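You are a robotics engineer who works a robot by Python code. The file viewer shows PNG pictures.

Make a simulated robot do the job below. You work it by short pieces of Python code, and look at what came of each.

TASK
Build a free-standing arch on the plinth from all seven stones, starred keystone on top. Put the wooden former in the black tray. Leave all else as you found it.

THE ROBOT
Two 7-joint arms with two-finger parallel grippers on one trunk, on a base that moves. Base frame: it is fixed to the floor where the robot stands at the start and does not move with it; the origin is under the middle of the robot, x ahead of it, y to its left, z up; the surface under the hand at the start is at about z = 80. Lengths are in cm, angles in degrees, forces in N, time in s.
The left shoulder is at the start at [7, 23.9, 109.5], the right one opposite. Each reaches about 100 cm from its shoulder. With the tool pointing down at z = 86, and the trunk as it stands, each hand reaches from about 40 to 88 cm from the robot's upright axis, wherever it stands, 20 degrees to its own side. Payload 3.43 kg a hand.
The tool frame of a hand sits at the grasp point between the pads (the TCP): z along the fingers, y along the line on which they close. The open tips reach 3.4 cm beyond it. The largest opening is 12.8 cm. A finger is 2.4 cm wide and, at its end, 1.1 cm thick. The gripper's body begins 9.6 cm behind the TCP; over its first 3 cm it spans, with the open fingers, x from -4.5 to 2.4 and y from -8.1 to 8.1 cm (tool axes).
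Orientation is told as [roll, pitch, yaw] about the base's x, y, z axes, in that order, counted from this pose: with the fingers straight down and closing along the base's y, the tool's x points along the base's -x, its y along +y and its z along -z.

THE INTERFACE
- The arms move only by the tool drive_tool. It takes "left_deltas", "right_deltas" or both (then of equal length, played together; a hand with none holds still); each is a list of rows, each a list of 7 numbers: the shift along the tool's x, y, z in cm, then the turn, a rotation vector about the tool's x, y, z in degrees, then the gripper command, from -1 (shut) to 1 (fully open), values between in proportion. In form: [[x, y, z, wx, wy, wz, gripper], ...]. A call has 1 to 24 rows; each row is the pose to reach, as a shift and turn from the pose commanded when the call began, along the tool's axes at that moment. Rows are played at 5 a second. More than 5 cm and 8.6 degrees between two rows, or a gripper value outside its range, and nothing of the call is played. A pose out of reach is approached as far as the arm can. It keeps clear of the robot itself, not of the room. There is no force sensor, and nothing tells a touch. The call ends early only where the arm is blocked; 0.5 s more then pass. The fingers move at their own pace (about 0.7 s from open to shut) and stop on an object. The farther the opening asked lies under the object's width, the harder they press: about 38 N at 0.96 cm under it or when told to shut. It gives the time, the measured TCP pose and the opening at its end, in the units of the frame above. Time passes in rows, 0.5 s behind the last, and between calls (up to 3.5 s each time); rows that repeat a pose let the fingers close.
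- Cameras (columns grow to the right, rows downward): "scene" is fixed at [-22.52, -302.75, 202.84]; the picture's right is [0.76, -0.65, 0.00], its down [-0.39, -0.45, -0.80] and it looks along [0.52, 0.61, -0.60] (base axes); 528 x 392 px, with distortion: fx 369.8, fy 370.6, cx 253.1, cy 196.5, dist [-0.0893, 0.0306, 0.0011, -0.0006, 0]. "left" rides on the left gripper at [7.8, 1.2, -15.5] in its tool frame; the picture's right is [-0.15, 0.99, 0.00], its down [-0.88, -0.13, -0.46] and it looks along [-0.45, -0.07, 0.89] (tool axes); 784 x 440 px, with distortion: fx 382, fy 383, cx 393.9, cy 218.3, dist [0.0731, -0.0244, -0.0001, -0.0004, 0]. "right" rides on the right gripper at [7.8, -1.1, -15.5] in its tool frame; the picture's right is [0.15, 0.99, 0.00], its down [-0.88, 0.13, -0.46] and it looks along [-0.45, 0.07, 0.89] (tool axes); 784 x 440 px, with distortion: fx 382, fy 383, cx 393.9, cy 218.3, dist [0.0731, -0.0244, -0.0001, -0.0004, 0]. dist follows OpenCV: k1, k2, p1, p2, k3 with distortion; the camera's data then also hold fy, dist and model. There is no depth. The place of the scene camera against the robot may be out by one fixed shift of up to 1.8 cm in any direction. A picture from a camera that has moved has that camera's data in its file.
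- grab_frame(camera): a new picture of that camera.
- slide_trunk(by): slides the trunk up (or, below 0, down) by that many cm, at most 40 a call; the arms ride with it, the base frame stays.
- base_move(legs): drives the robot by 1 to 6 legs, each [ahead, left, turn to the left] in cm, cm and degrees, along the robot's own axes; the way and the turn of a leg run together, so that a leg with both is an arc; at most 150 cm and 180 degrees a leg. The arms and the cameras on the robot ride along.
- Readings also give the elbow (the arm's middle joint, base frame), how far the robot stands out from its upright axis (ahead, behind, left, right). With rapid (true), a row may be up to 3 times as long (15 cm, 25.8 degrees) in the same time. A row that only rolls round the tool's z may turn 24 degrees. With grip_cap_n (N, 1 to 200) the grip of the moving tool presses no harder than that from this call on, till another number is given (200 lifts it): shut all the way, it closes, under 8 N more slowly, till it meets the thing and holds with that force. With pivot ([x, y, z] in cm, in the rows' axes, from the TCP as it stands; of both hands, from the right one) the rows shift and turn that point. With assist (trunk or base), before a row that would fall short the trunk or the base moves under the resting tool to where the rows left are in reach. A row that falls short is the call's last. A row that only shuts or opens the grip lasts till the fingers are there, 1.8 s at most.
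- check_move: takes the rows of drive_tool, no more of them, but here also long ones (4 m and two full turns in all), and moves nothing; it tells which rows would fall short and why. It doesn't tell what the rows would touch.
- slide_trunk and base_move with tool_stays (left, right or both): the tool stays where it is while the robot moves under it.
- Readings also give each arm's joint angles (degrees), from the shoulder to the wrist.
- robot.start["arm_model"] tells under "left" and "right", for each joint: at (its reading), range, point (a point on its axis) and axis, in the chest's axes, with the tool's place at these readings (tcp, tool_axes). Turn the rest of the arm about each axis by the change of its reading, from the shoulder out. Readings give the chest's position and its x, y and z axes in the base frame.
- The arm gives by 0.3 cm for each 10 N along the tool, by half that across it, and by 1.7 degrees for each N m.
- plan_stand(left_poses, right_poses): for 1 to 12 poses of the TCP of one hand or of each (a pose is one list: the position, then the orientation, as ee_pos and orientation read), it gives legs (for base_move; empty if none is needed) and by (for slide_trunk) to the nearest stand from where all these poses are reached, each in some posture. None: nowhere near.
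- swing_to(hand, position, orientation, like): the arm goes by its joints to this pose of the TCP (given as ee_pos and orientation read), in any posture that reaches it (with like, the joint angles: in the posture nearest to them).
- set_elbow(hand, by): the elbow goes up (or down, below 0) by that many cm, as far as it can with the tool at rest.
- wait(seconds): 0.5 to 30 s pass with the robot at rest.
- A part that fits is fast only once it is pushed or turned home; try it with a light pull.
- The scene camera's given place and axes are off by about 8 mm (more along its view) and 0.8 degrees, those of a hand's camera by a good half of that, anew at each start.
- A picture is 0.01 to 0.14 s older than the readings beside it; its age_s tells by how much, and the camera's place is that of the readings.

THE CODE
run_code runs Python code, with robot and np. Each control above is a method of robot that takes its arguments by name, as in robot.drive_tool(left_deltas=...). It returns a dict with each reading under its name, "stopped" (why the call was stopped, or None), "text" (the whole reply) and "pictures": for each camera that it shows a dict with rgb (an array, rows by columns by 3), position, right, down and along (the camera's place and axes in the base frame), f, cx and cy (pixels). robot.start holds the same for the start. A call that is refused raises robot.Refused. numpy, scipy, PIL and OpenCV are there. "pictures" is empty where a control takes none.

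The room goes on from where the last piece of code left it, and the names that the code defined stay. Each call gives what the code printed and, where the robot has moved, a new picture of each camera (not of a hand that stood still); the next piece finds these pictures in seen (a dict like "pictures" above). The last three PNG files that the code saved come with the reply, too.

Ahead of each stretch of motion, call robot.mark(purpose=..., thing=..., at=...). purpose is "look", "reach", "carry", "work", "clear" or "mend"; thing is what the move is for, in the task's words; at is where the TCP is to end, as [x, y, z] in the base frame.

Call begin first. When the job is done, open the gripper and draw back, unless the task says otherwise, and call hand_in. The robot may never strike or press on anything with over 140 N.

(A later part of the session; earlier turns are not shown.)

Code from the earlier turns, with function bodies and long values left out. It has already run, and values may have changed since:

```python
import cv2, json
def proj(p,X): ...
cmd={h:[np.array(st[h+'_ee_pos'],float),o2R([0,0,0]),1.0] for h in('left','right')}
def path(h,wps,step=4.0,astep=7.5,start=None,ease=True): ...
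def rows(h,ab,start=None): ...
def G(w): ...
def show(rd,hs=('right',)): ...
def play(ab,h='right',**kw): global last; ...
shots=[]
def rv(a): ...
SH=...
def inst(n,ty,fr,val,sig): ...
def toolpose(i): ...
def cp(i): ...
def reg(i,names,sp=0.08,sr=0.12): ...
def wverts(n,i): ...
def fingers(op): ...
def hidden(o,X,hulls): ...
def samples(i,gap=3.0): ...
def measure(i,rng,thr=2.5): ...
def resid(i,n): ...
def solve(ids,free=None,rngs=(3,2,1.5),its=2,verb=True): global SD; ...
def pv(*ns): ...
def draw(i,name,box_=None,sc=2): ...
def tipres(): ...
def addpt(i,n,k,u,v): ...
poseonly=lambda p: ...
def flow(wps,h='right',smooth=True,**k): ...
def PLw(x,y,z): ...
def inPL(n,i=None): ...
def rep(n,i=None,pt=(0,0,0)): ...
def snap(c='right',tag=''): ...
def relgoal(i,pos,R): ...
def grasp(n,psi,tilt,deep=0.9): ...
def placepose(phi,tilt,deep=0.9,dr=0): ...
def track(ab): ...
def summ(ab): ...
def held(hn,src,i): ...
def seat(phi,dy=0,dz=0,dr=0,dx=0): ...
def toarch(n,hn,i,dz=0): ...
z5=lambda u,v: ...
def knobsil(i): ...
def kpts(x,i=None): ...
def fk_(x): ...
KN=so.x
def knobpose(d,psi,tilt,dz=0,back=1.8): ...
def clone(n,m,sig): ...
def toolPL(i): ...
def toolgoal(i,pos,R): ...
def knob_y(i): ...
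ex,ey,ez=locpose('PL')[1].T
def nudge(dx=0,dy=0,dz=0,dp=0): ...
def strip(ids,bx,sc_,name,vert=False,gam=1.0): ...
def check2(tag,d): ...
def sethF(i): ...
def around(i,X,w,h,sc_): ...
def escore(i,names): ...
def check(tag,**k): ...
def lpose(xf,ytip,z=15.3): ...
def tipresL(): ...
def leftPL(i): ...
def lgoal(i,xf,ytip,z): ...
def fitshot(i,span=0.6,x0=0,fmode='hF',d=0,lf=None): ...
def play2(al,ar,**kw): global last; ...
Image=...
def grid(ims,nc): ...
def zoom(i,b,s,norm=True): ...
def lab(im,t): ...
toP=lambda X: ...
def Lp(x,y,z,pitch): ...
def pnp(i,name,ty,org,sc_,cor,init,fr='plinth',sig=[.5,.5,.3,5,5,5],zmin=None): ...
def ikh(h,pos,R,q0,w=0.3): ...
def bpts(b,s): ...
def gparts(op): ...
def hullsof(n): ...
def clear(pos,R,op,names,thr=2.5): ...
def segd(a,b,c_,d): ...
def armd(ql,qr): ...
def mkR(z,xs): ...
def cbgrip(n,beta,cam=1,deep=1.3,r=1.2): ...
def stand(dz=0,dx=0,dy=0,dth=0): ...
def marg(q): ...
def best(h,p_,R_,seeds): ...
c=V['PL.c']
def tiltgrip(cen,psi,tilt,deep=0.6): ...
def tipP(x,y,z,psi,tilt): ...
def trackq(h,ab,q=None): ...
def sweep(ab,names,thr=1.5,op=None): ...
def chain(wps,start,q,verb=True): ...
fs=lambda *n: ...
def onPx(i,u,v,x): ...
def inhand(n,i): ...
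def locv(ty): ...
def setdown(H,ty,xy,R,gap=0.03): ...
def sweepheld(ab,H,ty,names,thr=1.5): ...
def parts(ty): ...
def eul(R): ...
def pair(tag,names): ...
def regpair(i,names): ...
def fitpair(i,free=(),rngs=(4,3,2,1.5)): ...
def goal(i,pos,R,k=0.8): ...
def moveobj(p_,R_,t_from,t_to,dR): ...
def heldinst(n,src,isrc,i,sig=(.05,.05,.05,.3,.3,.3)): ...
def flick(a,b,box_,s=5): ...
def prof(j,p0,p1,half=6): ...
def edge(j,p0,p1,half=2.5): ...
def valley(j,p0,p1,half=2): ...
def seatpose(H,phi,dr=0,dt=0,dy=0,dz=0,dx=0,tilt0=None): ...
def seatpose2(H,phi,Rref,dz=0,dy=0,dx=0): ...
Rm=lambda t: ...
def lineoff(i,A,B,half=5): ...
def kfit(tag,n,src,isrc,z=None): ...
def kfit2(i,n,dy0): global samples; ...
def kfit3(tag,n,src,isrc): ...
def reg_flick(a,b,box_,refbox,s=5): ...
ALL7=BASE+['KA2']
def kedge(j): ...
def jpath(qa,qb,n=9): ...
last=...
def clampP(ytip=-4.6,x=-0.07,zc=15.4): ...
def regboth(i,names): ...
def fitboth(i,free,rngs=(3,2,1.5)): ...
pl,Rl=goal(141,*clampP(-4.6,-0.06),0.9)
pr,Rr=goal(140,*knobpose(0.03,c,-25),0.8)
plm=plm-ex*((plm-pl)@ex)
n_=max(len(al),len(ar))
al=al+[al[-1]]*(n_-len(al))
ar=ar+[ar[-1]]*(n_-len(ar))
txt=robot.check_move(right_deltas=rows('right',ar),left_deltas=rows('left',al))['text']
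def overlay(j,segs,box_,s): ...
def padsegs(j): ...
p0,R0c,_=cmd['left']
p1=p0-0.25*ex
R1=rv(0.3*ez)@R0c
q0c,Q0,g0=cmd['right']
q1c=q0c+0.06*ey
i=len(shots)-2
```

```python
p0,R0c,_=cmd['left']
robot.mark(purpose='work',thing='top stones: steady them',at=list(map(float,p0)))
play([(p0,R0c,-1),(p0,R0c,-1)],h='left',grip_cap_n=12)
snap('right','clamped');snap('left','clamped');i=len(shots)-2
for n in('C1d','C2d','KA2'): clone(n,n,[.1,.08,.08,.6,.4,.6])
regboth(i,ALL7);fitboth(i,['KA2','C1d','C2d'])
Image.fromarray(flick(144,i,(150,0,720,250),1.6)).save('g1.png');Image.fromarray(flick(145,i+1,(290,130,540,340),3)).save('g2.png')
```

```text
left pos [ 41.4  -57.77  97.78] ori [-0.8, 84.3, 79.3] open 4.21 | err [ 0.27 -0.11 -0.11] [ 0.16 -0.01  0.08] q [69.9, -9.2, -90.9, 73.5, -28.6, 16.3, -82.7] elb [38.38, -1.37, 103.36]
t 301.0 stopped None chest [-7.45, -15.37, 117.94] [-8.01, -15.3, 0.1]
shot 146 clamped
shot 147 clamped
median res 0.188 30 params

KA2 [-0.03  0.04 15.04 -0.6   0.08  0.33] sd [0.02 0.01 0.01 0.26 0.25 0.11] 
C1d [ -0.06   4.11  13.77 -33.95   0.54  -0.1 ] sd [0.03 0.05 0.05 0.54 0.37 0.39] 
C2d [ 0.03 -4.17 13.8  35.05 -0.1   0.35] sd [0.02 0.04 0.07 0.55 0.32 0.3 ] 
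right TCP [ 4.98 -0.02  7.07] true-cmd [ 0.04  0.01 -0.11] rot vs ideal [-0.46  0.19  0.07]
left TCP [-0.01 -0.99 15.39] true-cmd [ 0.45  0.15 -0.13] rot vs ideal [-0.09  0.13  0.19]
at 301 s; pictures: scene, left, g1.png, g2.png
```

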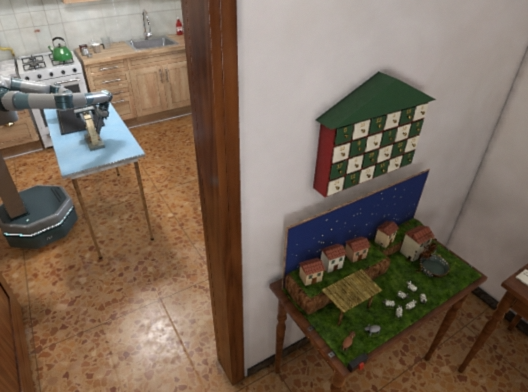

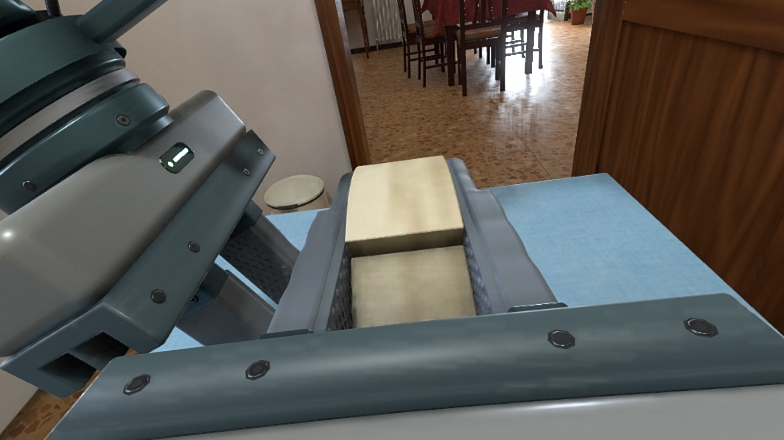

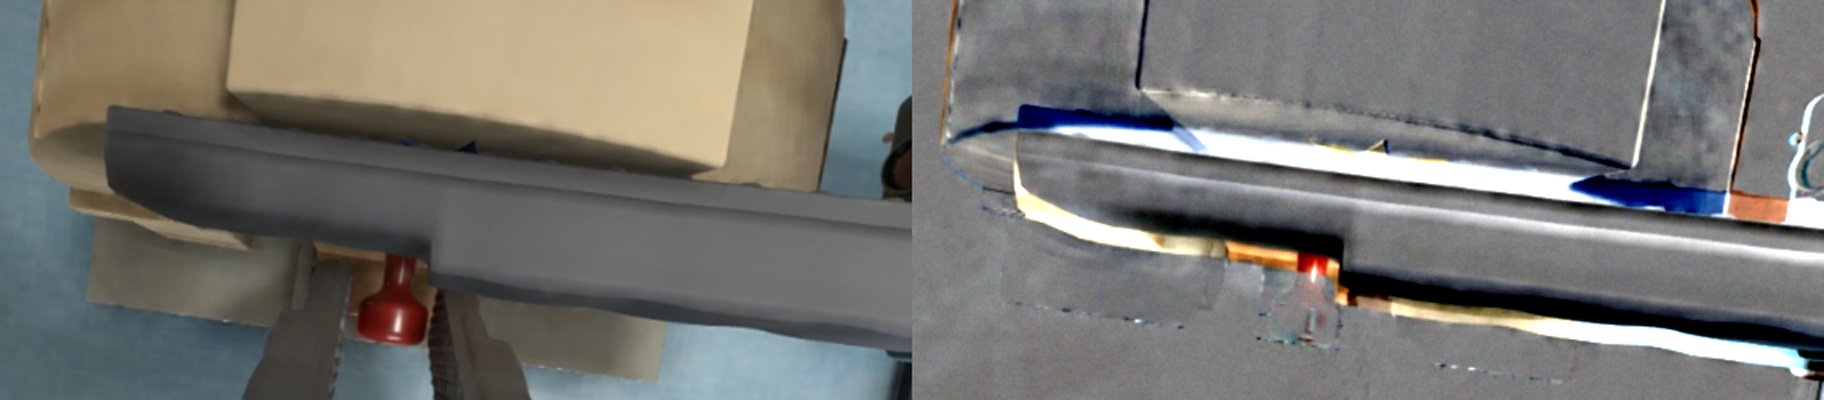

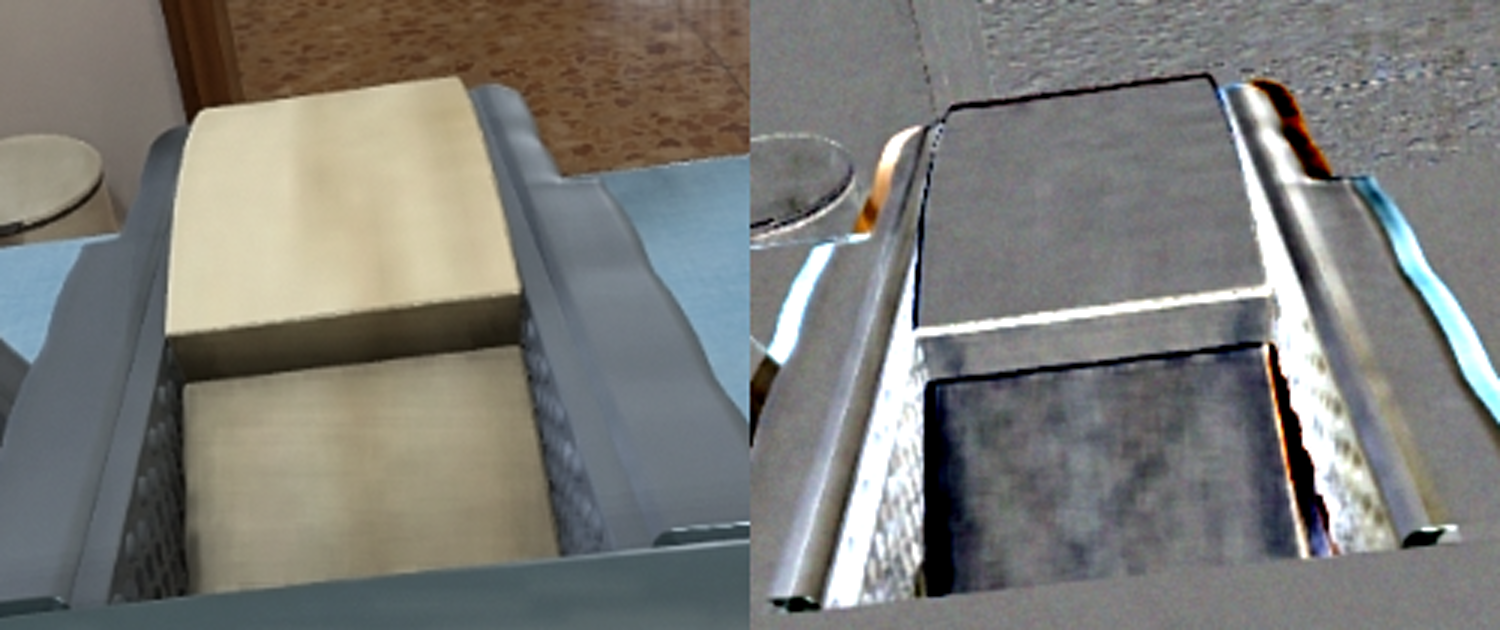

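```python
import inspect
snap('right','pre-close');snap('left','pre-close');i=len(shots)-2;print(i)
import PIL.Image as PI
PI.fromarray(shots[i]['p']['rgb']).resize((1568,880),PI.BICUBIC).save('/tmp/r.png');PI.fromarray(shots[i+1]['p']['rgb']).resize((1568,880),PI.BICUBIC).save('/tmp/l.png')
print(ALL7, KN)
print(last['text'])
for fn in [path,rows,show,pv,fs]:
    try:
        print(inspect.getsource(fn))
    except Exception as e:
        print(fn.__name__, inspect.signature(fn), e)
```

```text
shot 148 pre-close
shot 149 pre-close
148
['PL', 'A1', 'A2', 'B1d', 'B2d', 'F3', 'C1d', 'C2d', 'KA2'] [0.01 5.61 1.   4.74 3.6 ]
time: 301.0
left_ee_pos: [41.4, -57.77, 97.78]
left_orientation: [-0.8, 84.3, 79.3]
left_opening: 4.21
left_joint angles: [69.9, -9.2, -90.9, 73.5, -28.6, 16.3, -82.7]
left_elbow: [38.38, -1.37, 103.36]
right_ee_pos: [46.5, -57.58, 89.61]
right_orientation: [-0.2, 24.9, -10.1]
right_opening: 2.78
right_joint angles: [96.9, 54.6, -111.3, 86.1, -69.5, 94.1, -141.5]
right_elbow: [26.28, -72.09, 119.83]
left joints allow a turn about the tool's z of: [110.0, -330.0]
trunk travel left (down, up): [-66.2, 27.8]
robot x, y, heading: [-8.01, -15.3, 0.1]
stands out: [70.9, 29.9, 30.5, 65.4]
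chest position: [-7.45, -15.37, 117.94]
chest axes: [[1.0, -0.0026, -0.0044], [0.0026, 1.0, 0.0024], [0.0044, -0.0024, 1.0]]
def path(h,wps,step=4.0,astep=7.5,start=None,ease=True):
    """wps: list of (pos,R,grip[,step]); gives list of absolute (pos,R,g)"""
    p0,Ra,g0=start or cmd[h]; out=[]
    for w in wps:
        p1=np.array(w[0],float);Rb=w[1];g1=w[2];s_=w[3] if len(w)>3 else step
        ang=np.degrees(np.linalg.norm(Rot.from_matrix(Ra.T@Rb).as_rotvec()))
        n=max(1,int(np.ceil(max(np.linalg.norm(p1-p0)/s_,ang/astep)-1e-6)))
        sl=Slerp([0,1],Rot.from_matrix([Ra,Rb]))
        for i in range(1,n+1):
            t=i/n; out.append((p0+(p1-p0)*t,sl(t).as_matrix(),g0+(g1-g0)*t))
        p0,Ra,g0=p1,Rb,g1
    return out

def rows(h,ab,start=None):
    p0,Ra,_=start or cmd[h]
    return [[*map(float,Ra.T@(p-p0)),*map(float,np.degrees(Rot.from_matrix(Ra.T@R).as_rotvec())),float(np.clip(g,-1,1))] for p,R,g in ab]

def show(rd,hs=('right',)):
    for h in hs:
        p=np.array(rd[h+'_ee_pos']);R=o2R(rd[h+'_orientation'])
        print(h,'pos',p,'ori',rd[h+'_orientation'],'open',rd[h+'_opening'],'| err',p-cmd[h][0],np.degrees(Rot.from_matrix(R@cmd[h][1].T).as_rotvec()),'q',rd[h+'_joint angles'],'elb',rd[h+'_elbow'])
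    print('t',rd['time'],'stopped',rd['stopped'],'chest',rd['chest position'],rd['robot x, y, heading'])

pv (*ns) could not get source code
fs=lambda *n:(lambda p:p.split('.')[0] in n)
at 301 s; pictures: r.png, l.png
```

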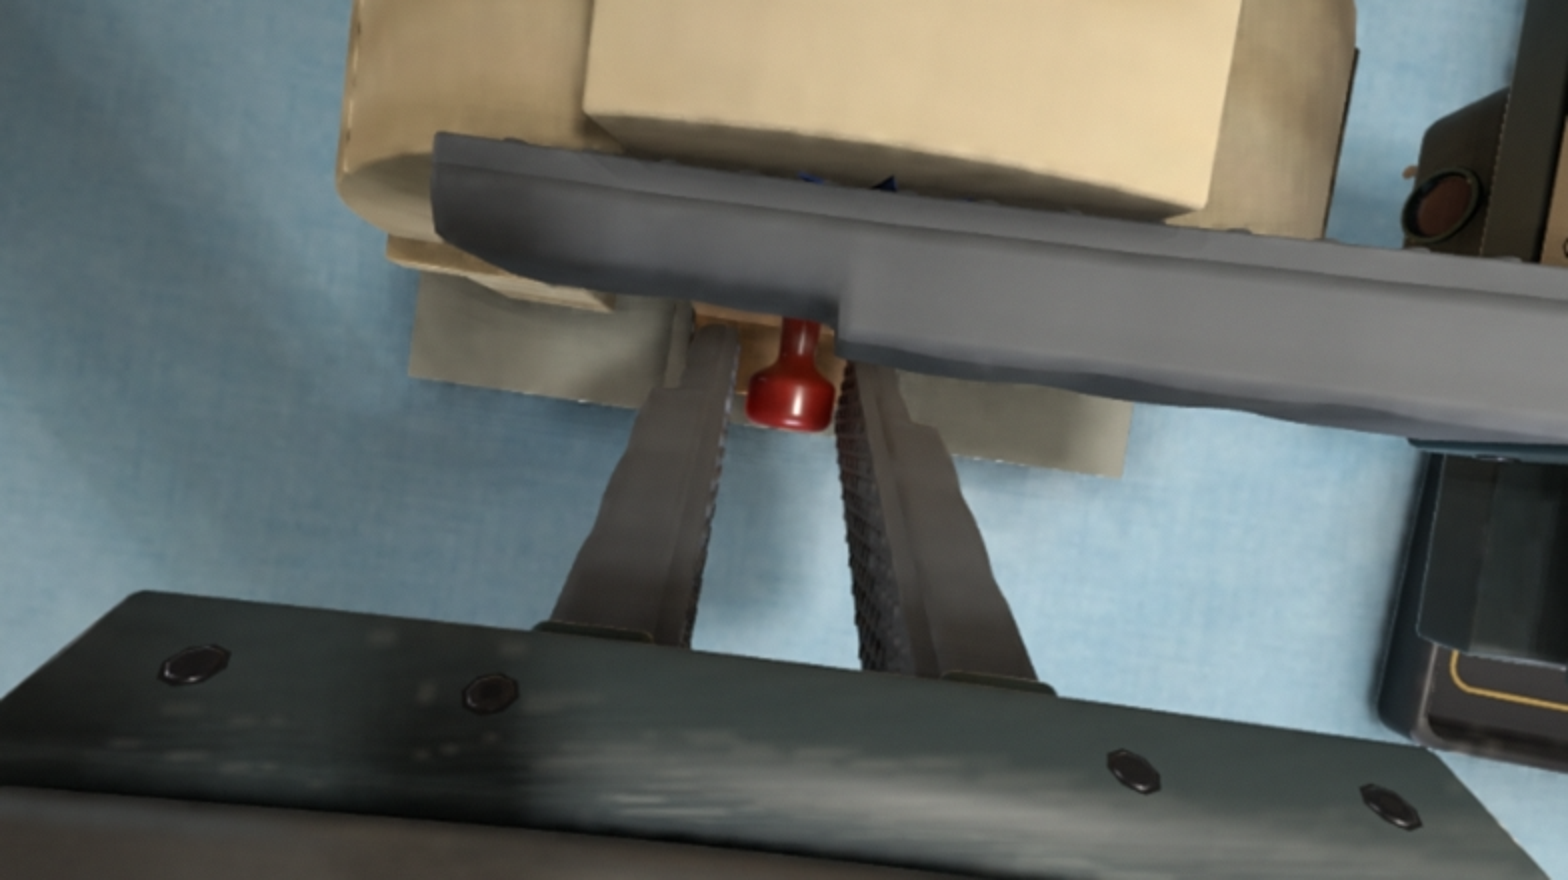

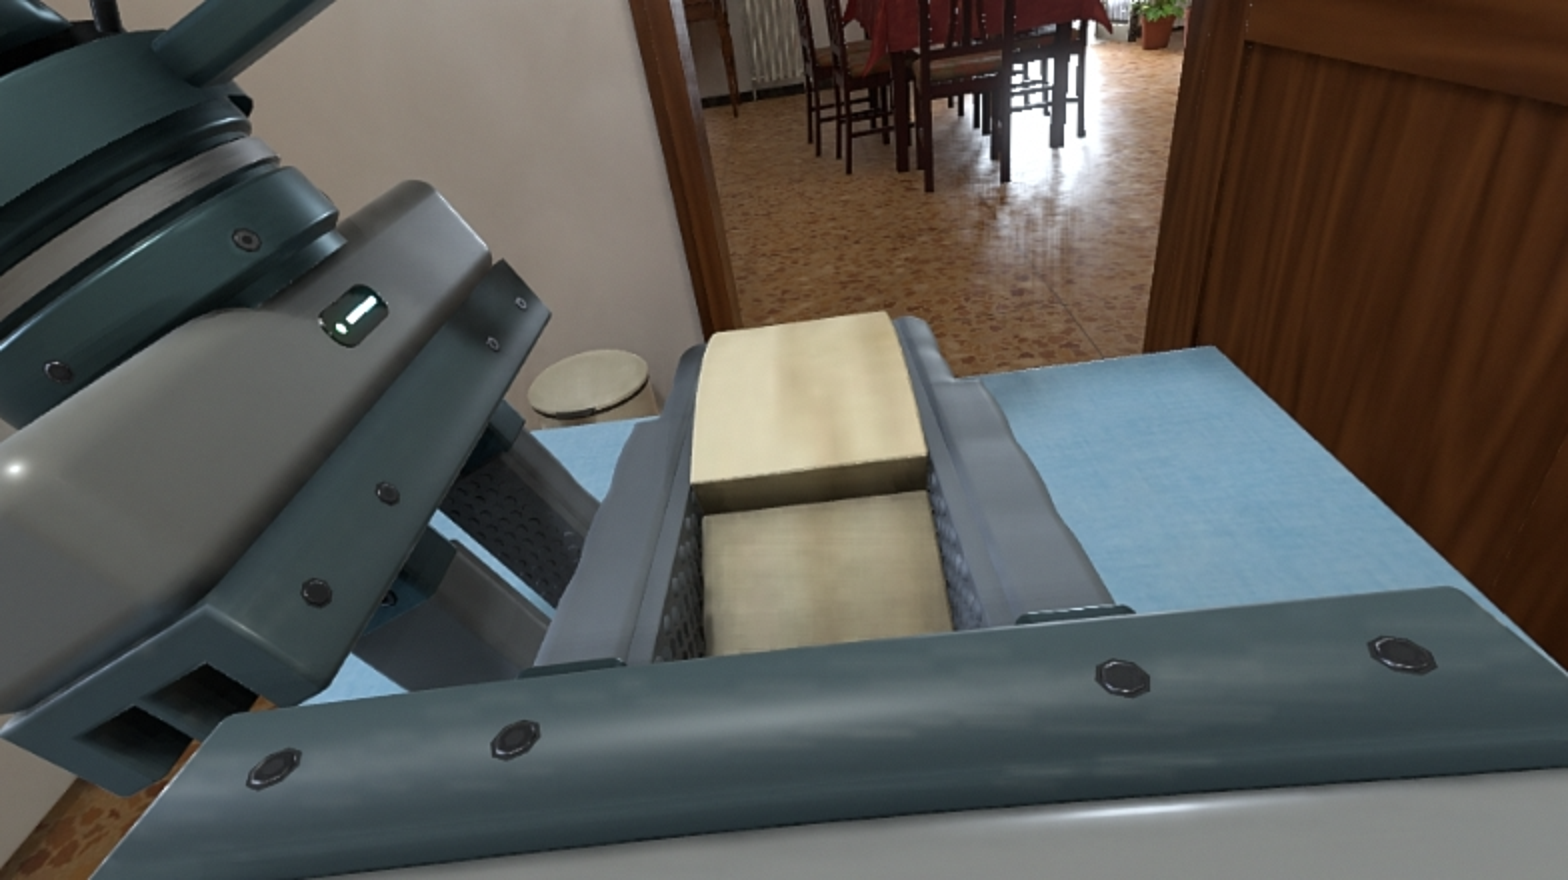

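```python
p_,R_,g_=cmd['right']
robot.mark(purpose='reach',thing='wooden former',at=[float(x) for x in p_])
play([(p_,R_,-1)]*2,grip_cap_n=38)
print(last['left_opening'],last['left_ee_pos'])
snap('right','closed');snap('left','closed');i=len(shots)-2
PI.fromarray(flick(148,i,(160,20,620,260),2)).save('/tmp/r.png')
PI.fromarray(flick(149,i+1,(300,130,520,340),4)).save('/tmp/l.png')
```

```text
right pos [ 46.51 -57.57  89.61] ori [-0.2, 25.1, -10.2] open 2.1 | err [-0.14 -0.06  0.05] [0.   0.14 0.11] q [96.8, 54.5, -111.2, 86.0, -69.4, 94.1, -141.6] elb [26.28, -72.09, 119.83]
t 301.8 stopped None chest [-7.47, -15.35, 117.94] [-8.01, -15.29, 0.1]
4.21 [41.39, -57.77, 97.78]
shot 150 closed
shot 151 closed
at 302 s; pictures: scene, right, r.png, l.png
```

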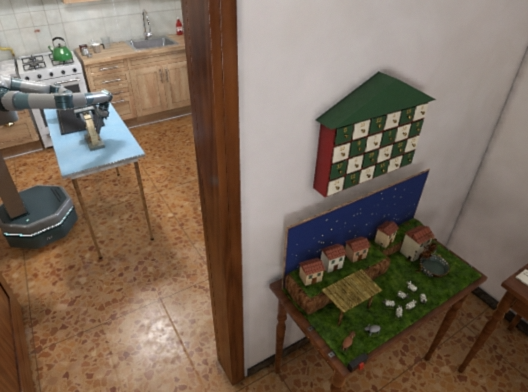

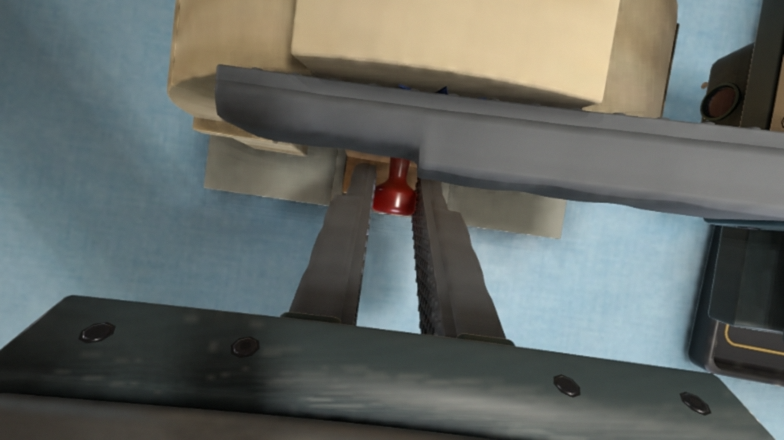

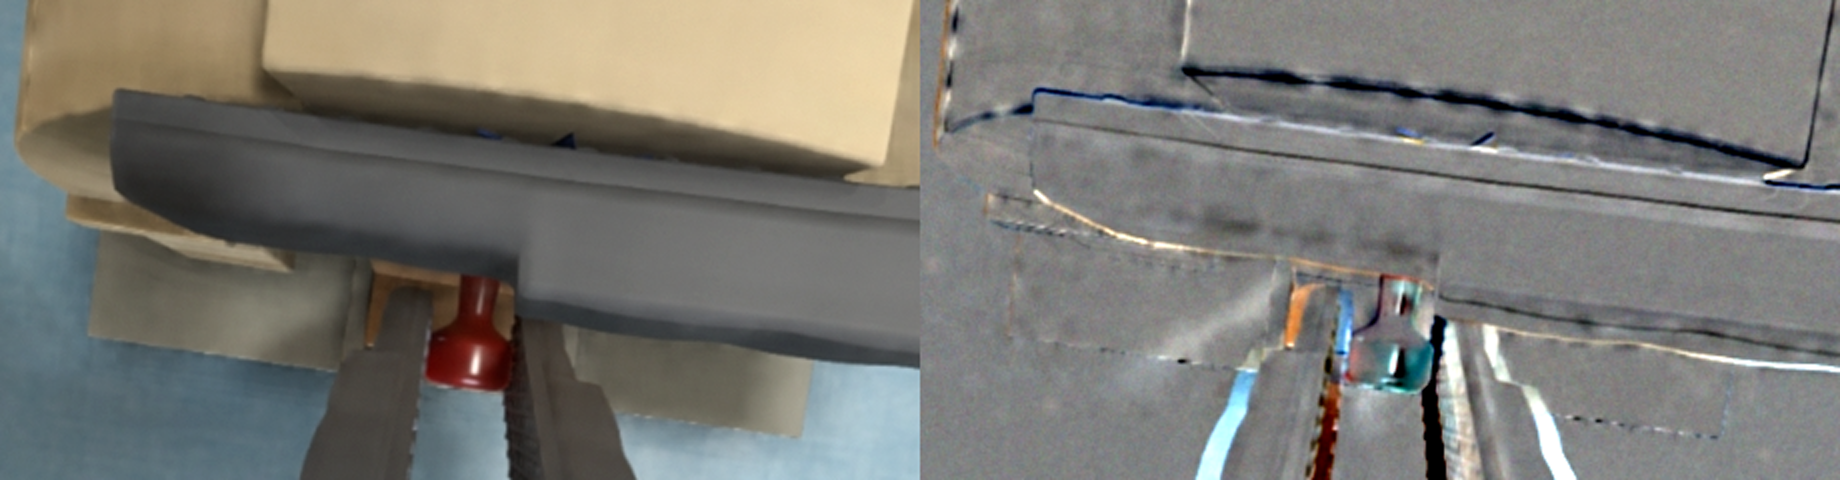

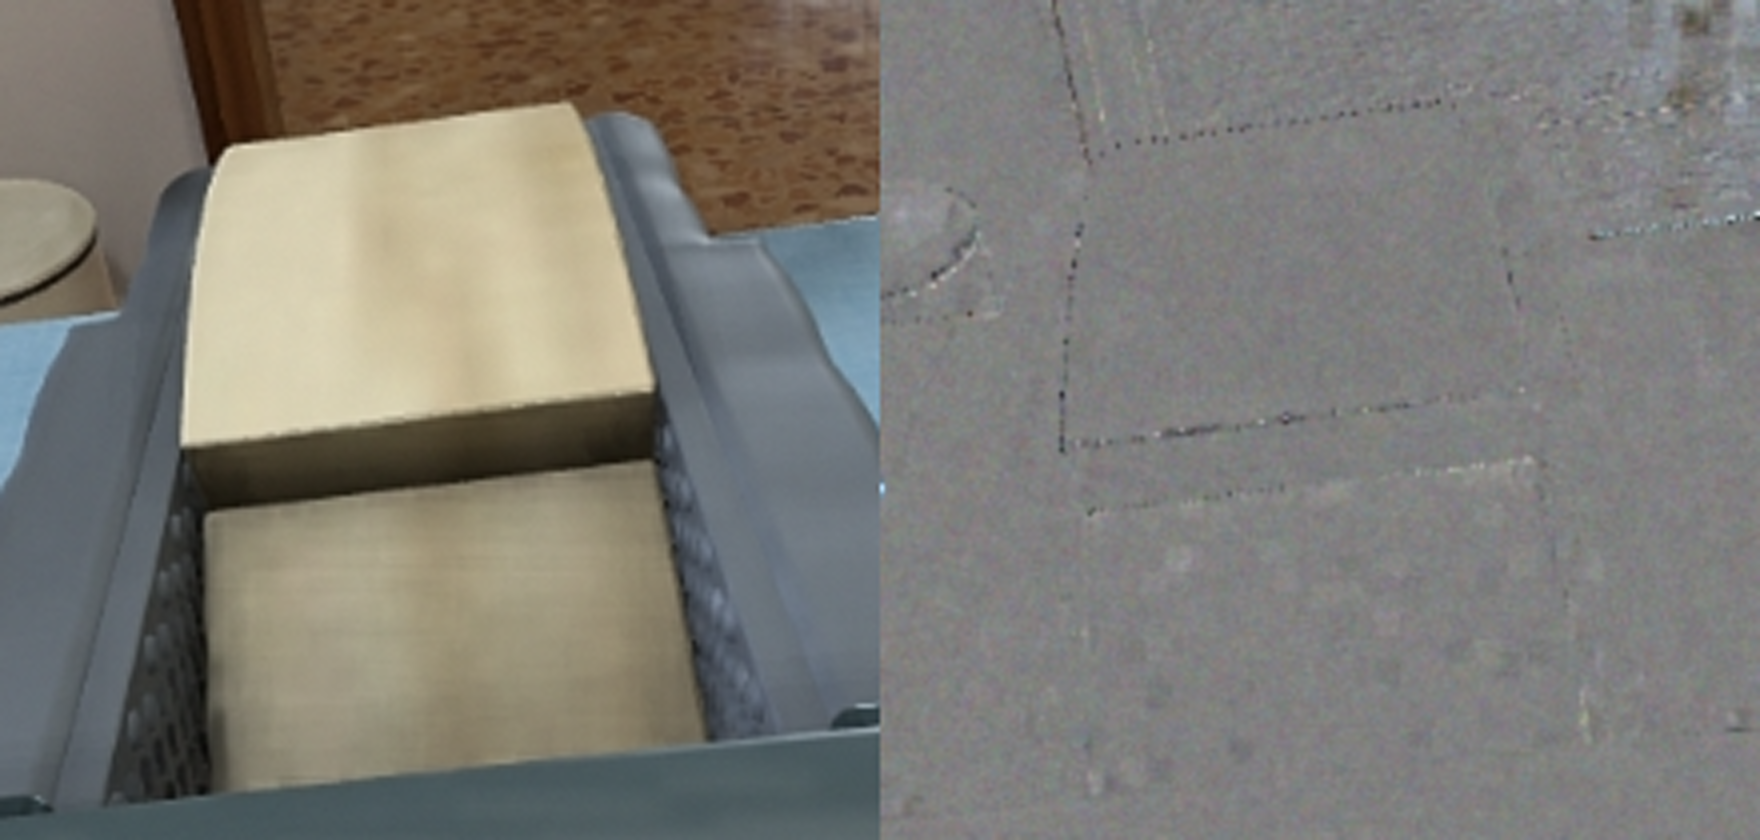

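```python
regboth(150,ALL7);fitboth(150,[])
k0=toolPL(150)
print([ (s['cam'],s['inst']) for s in shots[146:152]])
draw(150,'/tmp/r.png',(160,0,720,300),3);draw(151,'/tmp/l.png',(60,60,640,400),3)
```

```text
median res 0.19 12 params

right TCP [ 5.   -0.01  7.07] true-cmd [ 0.06  0.02 -0.12] rot vs ideal [-0.47  0.26  0.04]
left TCP [-0.53 -1.04 15.36] true-cmd [-0.06  0.1  -0.15] rot vs ideal [-0.26  0.11  0.18]
grip point in plinth [ 4.23 -0.02  5.44] rot err [-0.47  0.26  0.04]
Traceback (most recent call last):
  File "code166", line 3, in <module>
    print([ (s['cam'],s['inst']) for s in shots[146:152]])
                      ~^^^^^^^^
KeyError: 'inst'
at 302 s; pictures: none, as the robot has not moved
```

```python
for j in (143,145,147,151):
    try:
        tp,tR=toolpose(j);print(j,shots[j]['cam'],shots[j].get('tag'),toP(tp),toP(shots[j]['tp']),shots[j].get('inst'))
    except Exception as e: print(j,e)
draw(150,'/tmp/r.png',(160,0,720,300),3);draw(151,'/tmp/l.png',(60,60,640,400),3)
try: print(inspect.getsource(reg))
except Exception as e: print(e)
print(shots[151].keys())
```

```text
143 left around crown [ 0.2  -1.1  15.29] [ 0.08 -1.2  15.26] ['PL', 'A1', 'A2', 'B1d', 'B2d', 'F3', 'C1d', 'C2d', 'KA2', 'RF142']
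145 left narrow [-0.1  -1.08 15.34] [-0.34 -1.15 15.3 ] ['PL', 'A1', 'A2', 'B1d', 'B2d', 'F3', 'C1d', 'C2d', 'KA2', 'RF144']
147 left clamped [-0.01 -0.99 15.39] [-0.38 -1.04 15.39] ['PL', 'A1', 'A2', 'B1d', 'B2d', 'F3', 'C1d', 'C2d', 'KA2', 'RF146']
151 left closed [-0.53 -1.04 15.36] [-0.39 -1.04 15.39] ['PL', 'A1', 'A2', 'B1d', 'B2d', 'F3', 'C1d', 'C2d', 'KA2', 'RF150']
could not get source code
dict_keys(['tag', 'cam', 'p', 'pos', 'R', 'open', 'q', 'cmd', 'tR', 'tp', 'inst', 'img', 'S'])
at 302 s; pictures: r.png, l.png
```

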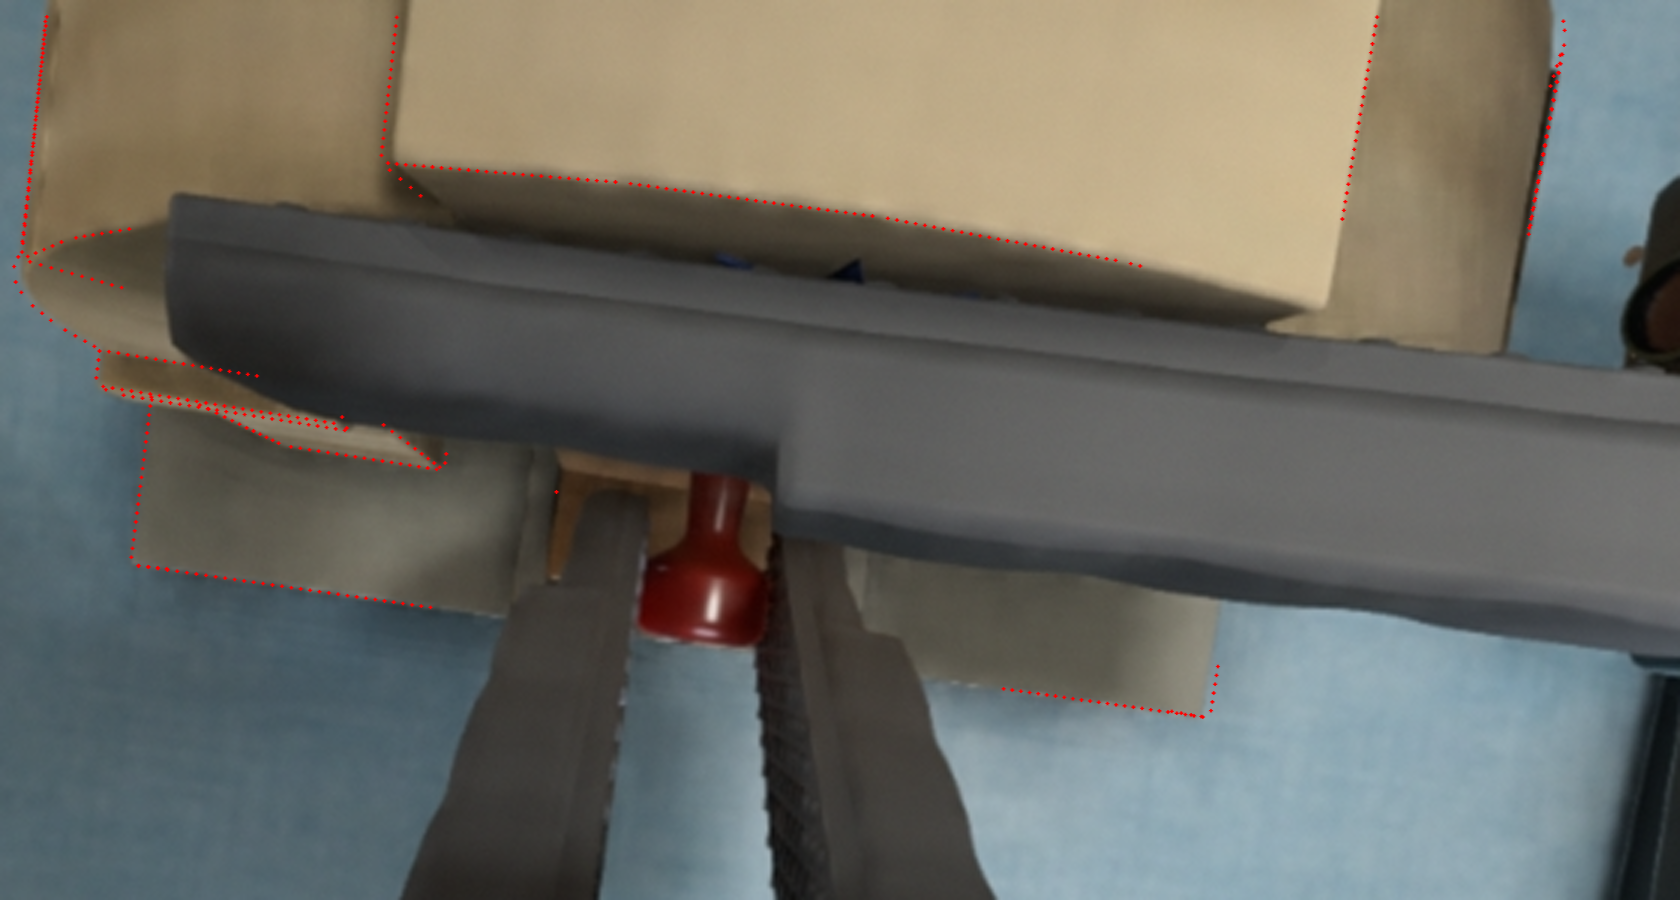

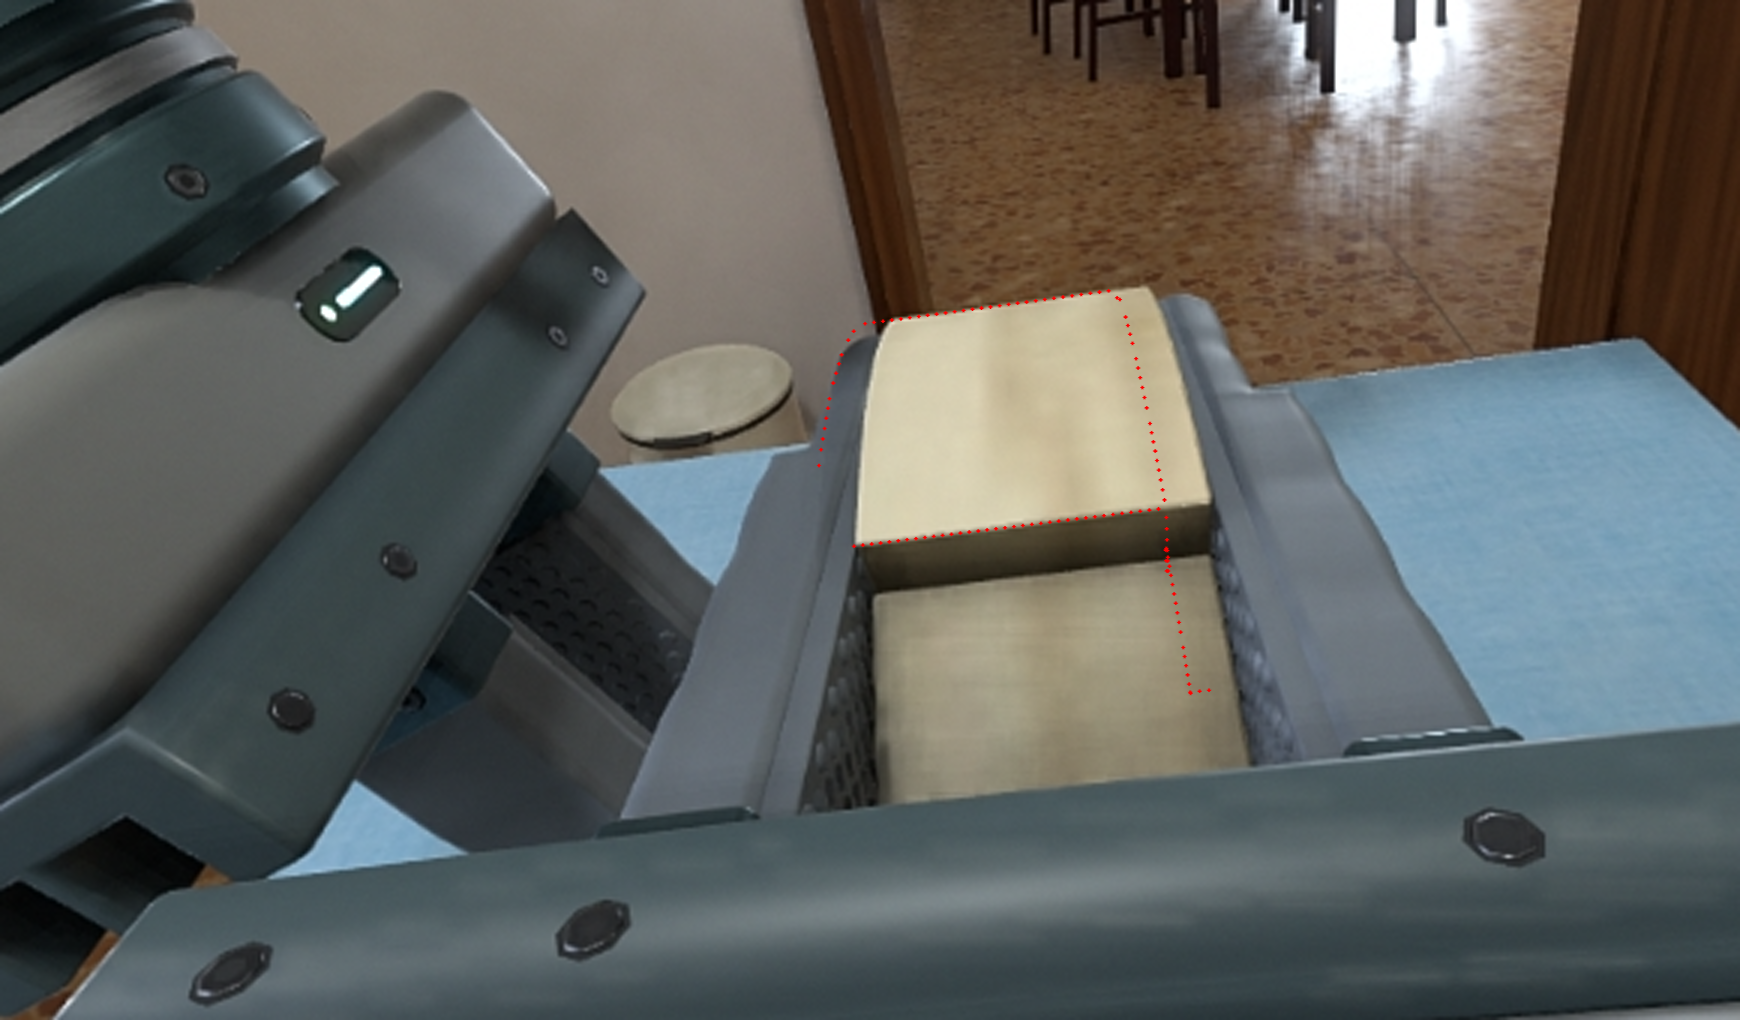

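```python
tgt=nudge(1.3,0,0.04,0)
robot.mark(purpose='work',thing='wooden former',at=[float(x) for x in knobpose(7,c,-25)[0]])
play(flow([(*tgt,-1,0.25)]))
print(last['left_opening'],last['left_ee_pos'])
snap('right','d1.3');snap('left','d1.3');i=len(shots)-2
PI.fromarray(zoom(i,(160,0,720,300),3,False)).save('/tmp/r.png')
PI.fromarray(flick(151,i+1,(300,130,520,340),4)).save('/tmp/l.png')
```

```text
right pos [ 47.76 -57.69  89.52] ori [-0.1, 25.3, -10.1] open 2.1 | err [-0.17  0.05 -0.08] [0.12 0.32 0.17] q [96.2, 53.0, -110.9, 82.5, -69.1, 95.0, -143.4] elb [26.98, -71.21, 119.69]
t 303.6 stopped None chest [-7.55, -15.35, 117.83] [-8.01, -15.3, -0.0]
4.21 [41.51, -57.72, 97.83]
shot 152 d1.3
shot 153 d1.3
at 304 s; pictures: scene, right, r.png, l.png
```

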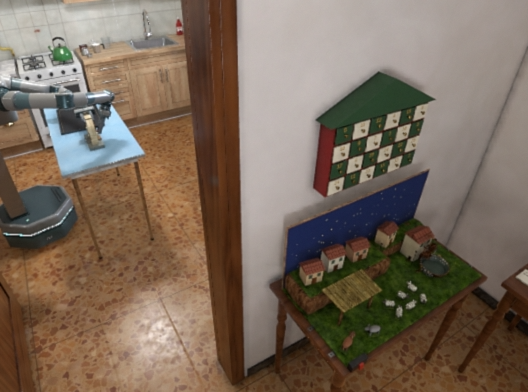

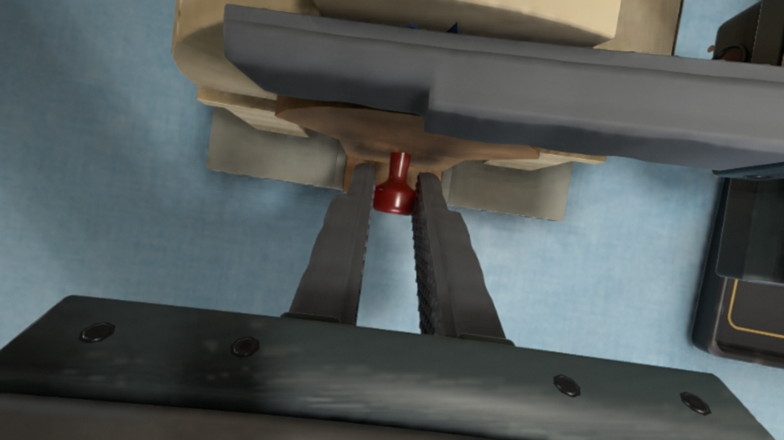

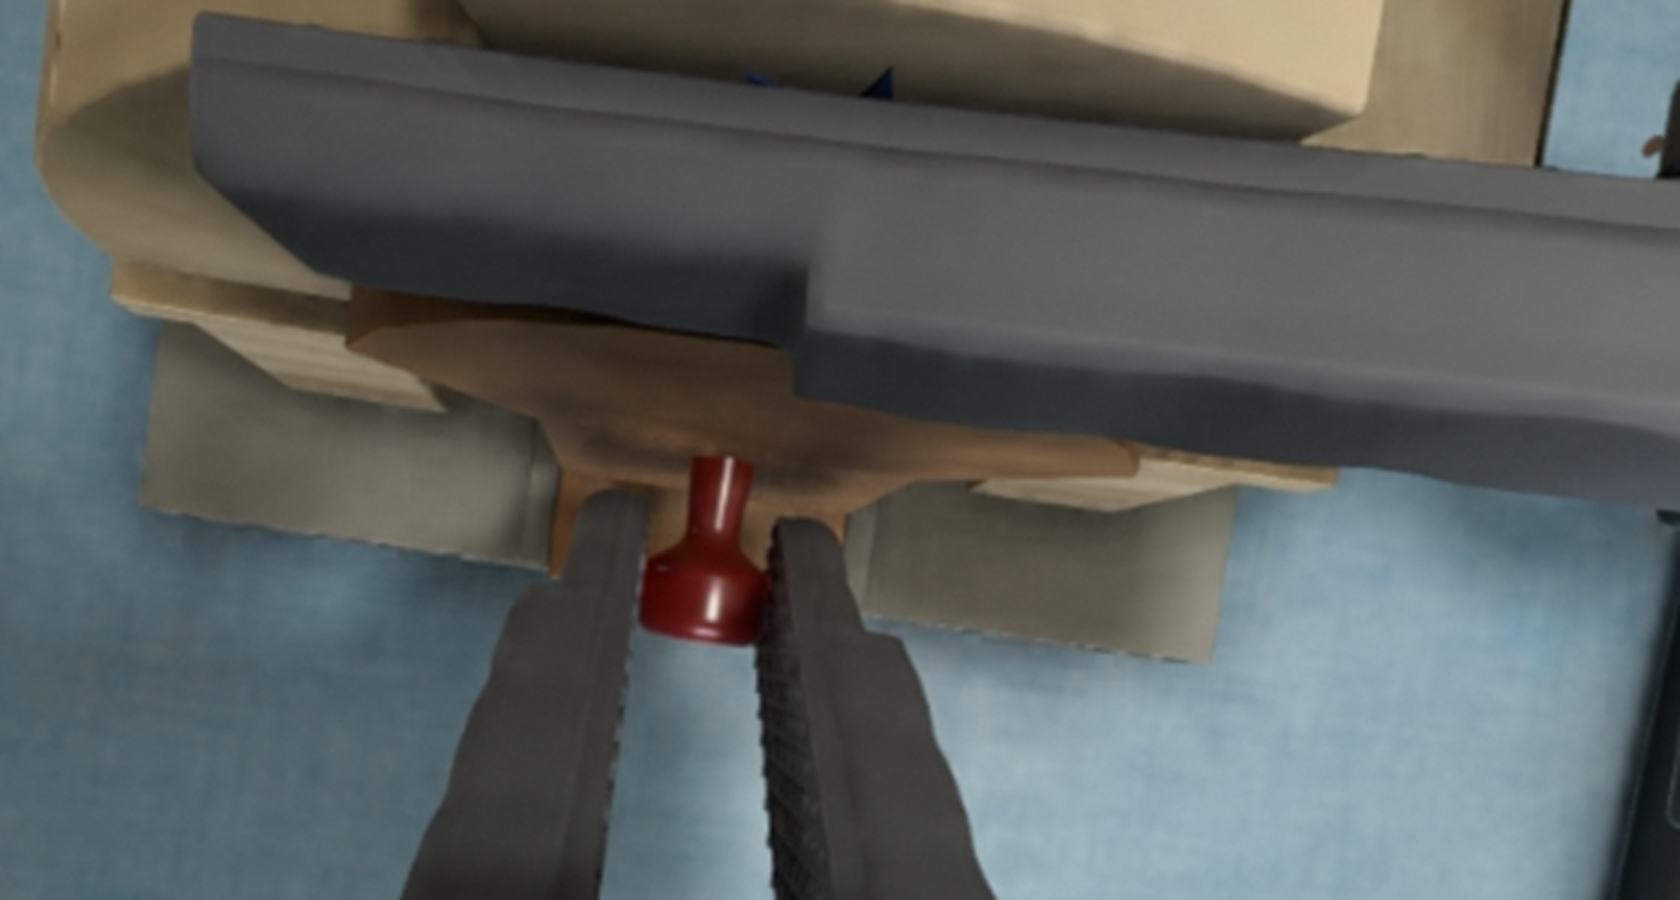

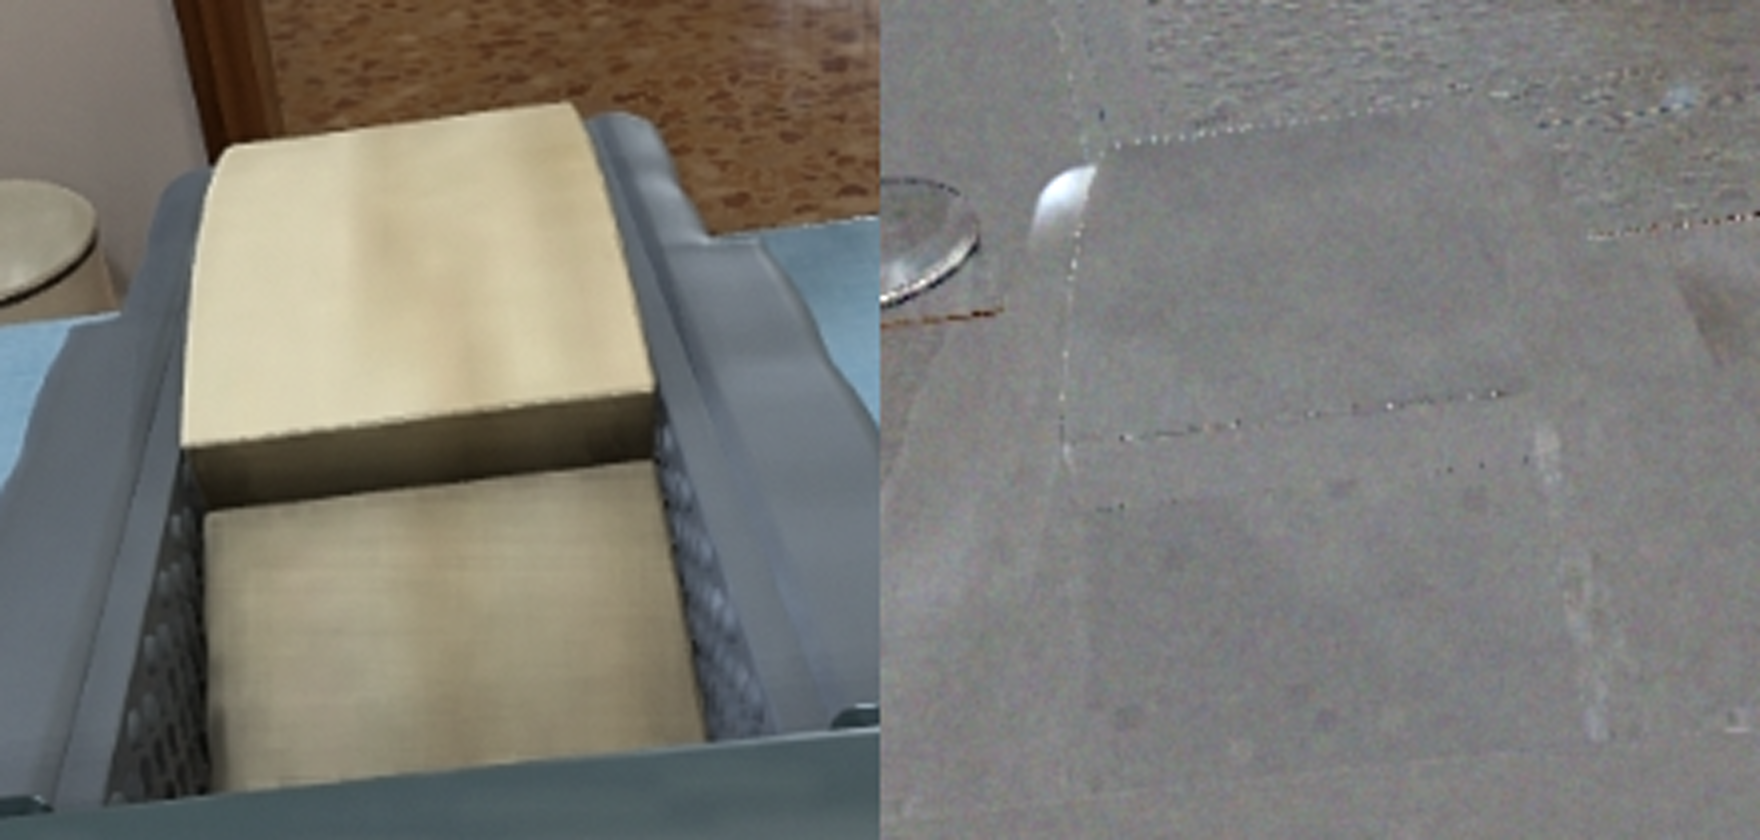

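```python
def fitpull(i,d,nm,extra=()):
    inst(nm,'former','plinth',[d,0,0,0,0,0],[0.3,0.1,0.1,0.5,1.5,1.0])
    names=[n if n!='F3' else nm for n in ALL7]
    reg(i,names,0.2,0.25)
    tp,tR=toolpose(147);ty='lfix';SH[ty]=SH['rf%.2f'%shots[151]['open']] if ('rf%.2f'%shots[151]['open']) in SH else []
    shots[i]['inst'].append('RF151')
    solve([i],free=fs('s%d'%i),rngs=(6,4,2),verb=False);solve([i],free=fs('s%d'%i,nm,*extra),rngs=(3,2,1.5));pv(nm,*extra)
    return toolPL(i)
pv('F3')
k=fitpull(152,1.33,'Fa');print(k-k0)
draw(152,'/tmp/r.png',(160,0,720,300),3)
PI.fromarray(flick(150,152,(300,120,500,260),4)).save('/tmp/l.png')
```

```text
F3 [0.03 0.   0.   0.   0.   0.  ] sd [0 0 0 0 0 0] 
median res 0.219 12 params

Fa [ 1.2   0.02 -0.05 -0.4   0.3  -0.27] sd [0.02 0.02 0.07 0.19 0.14 0.13] 
grip point in plinth [5.44 0.06 5.56] rot err [-0.54  0.69  0.23]
[1.21 0.08 0.12]
at 304 s; pictures: r.png, l.png
```

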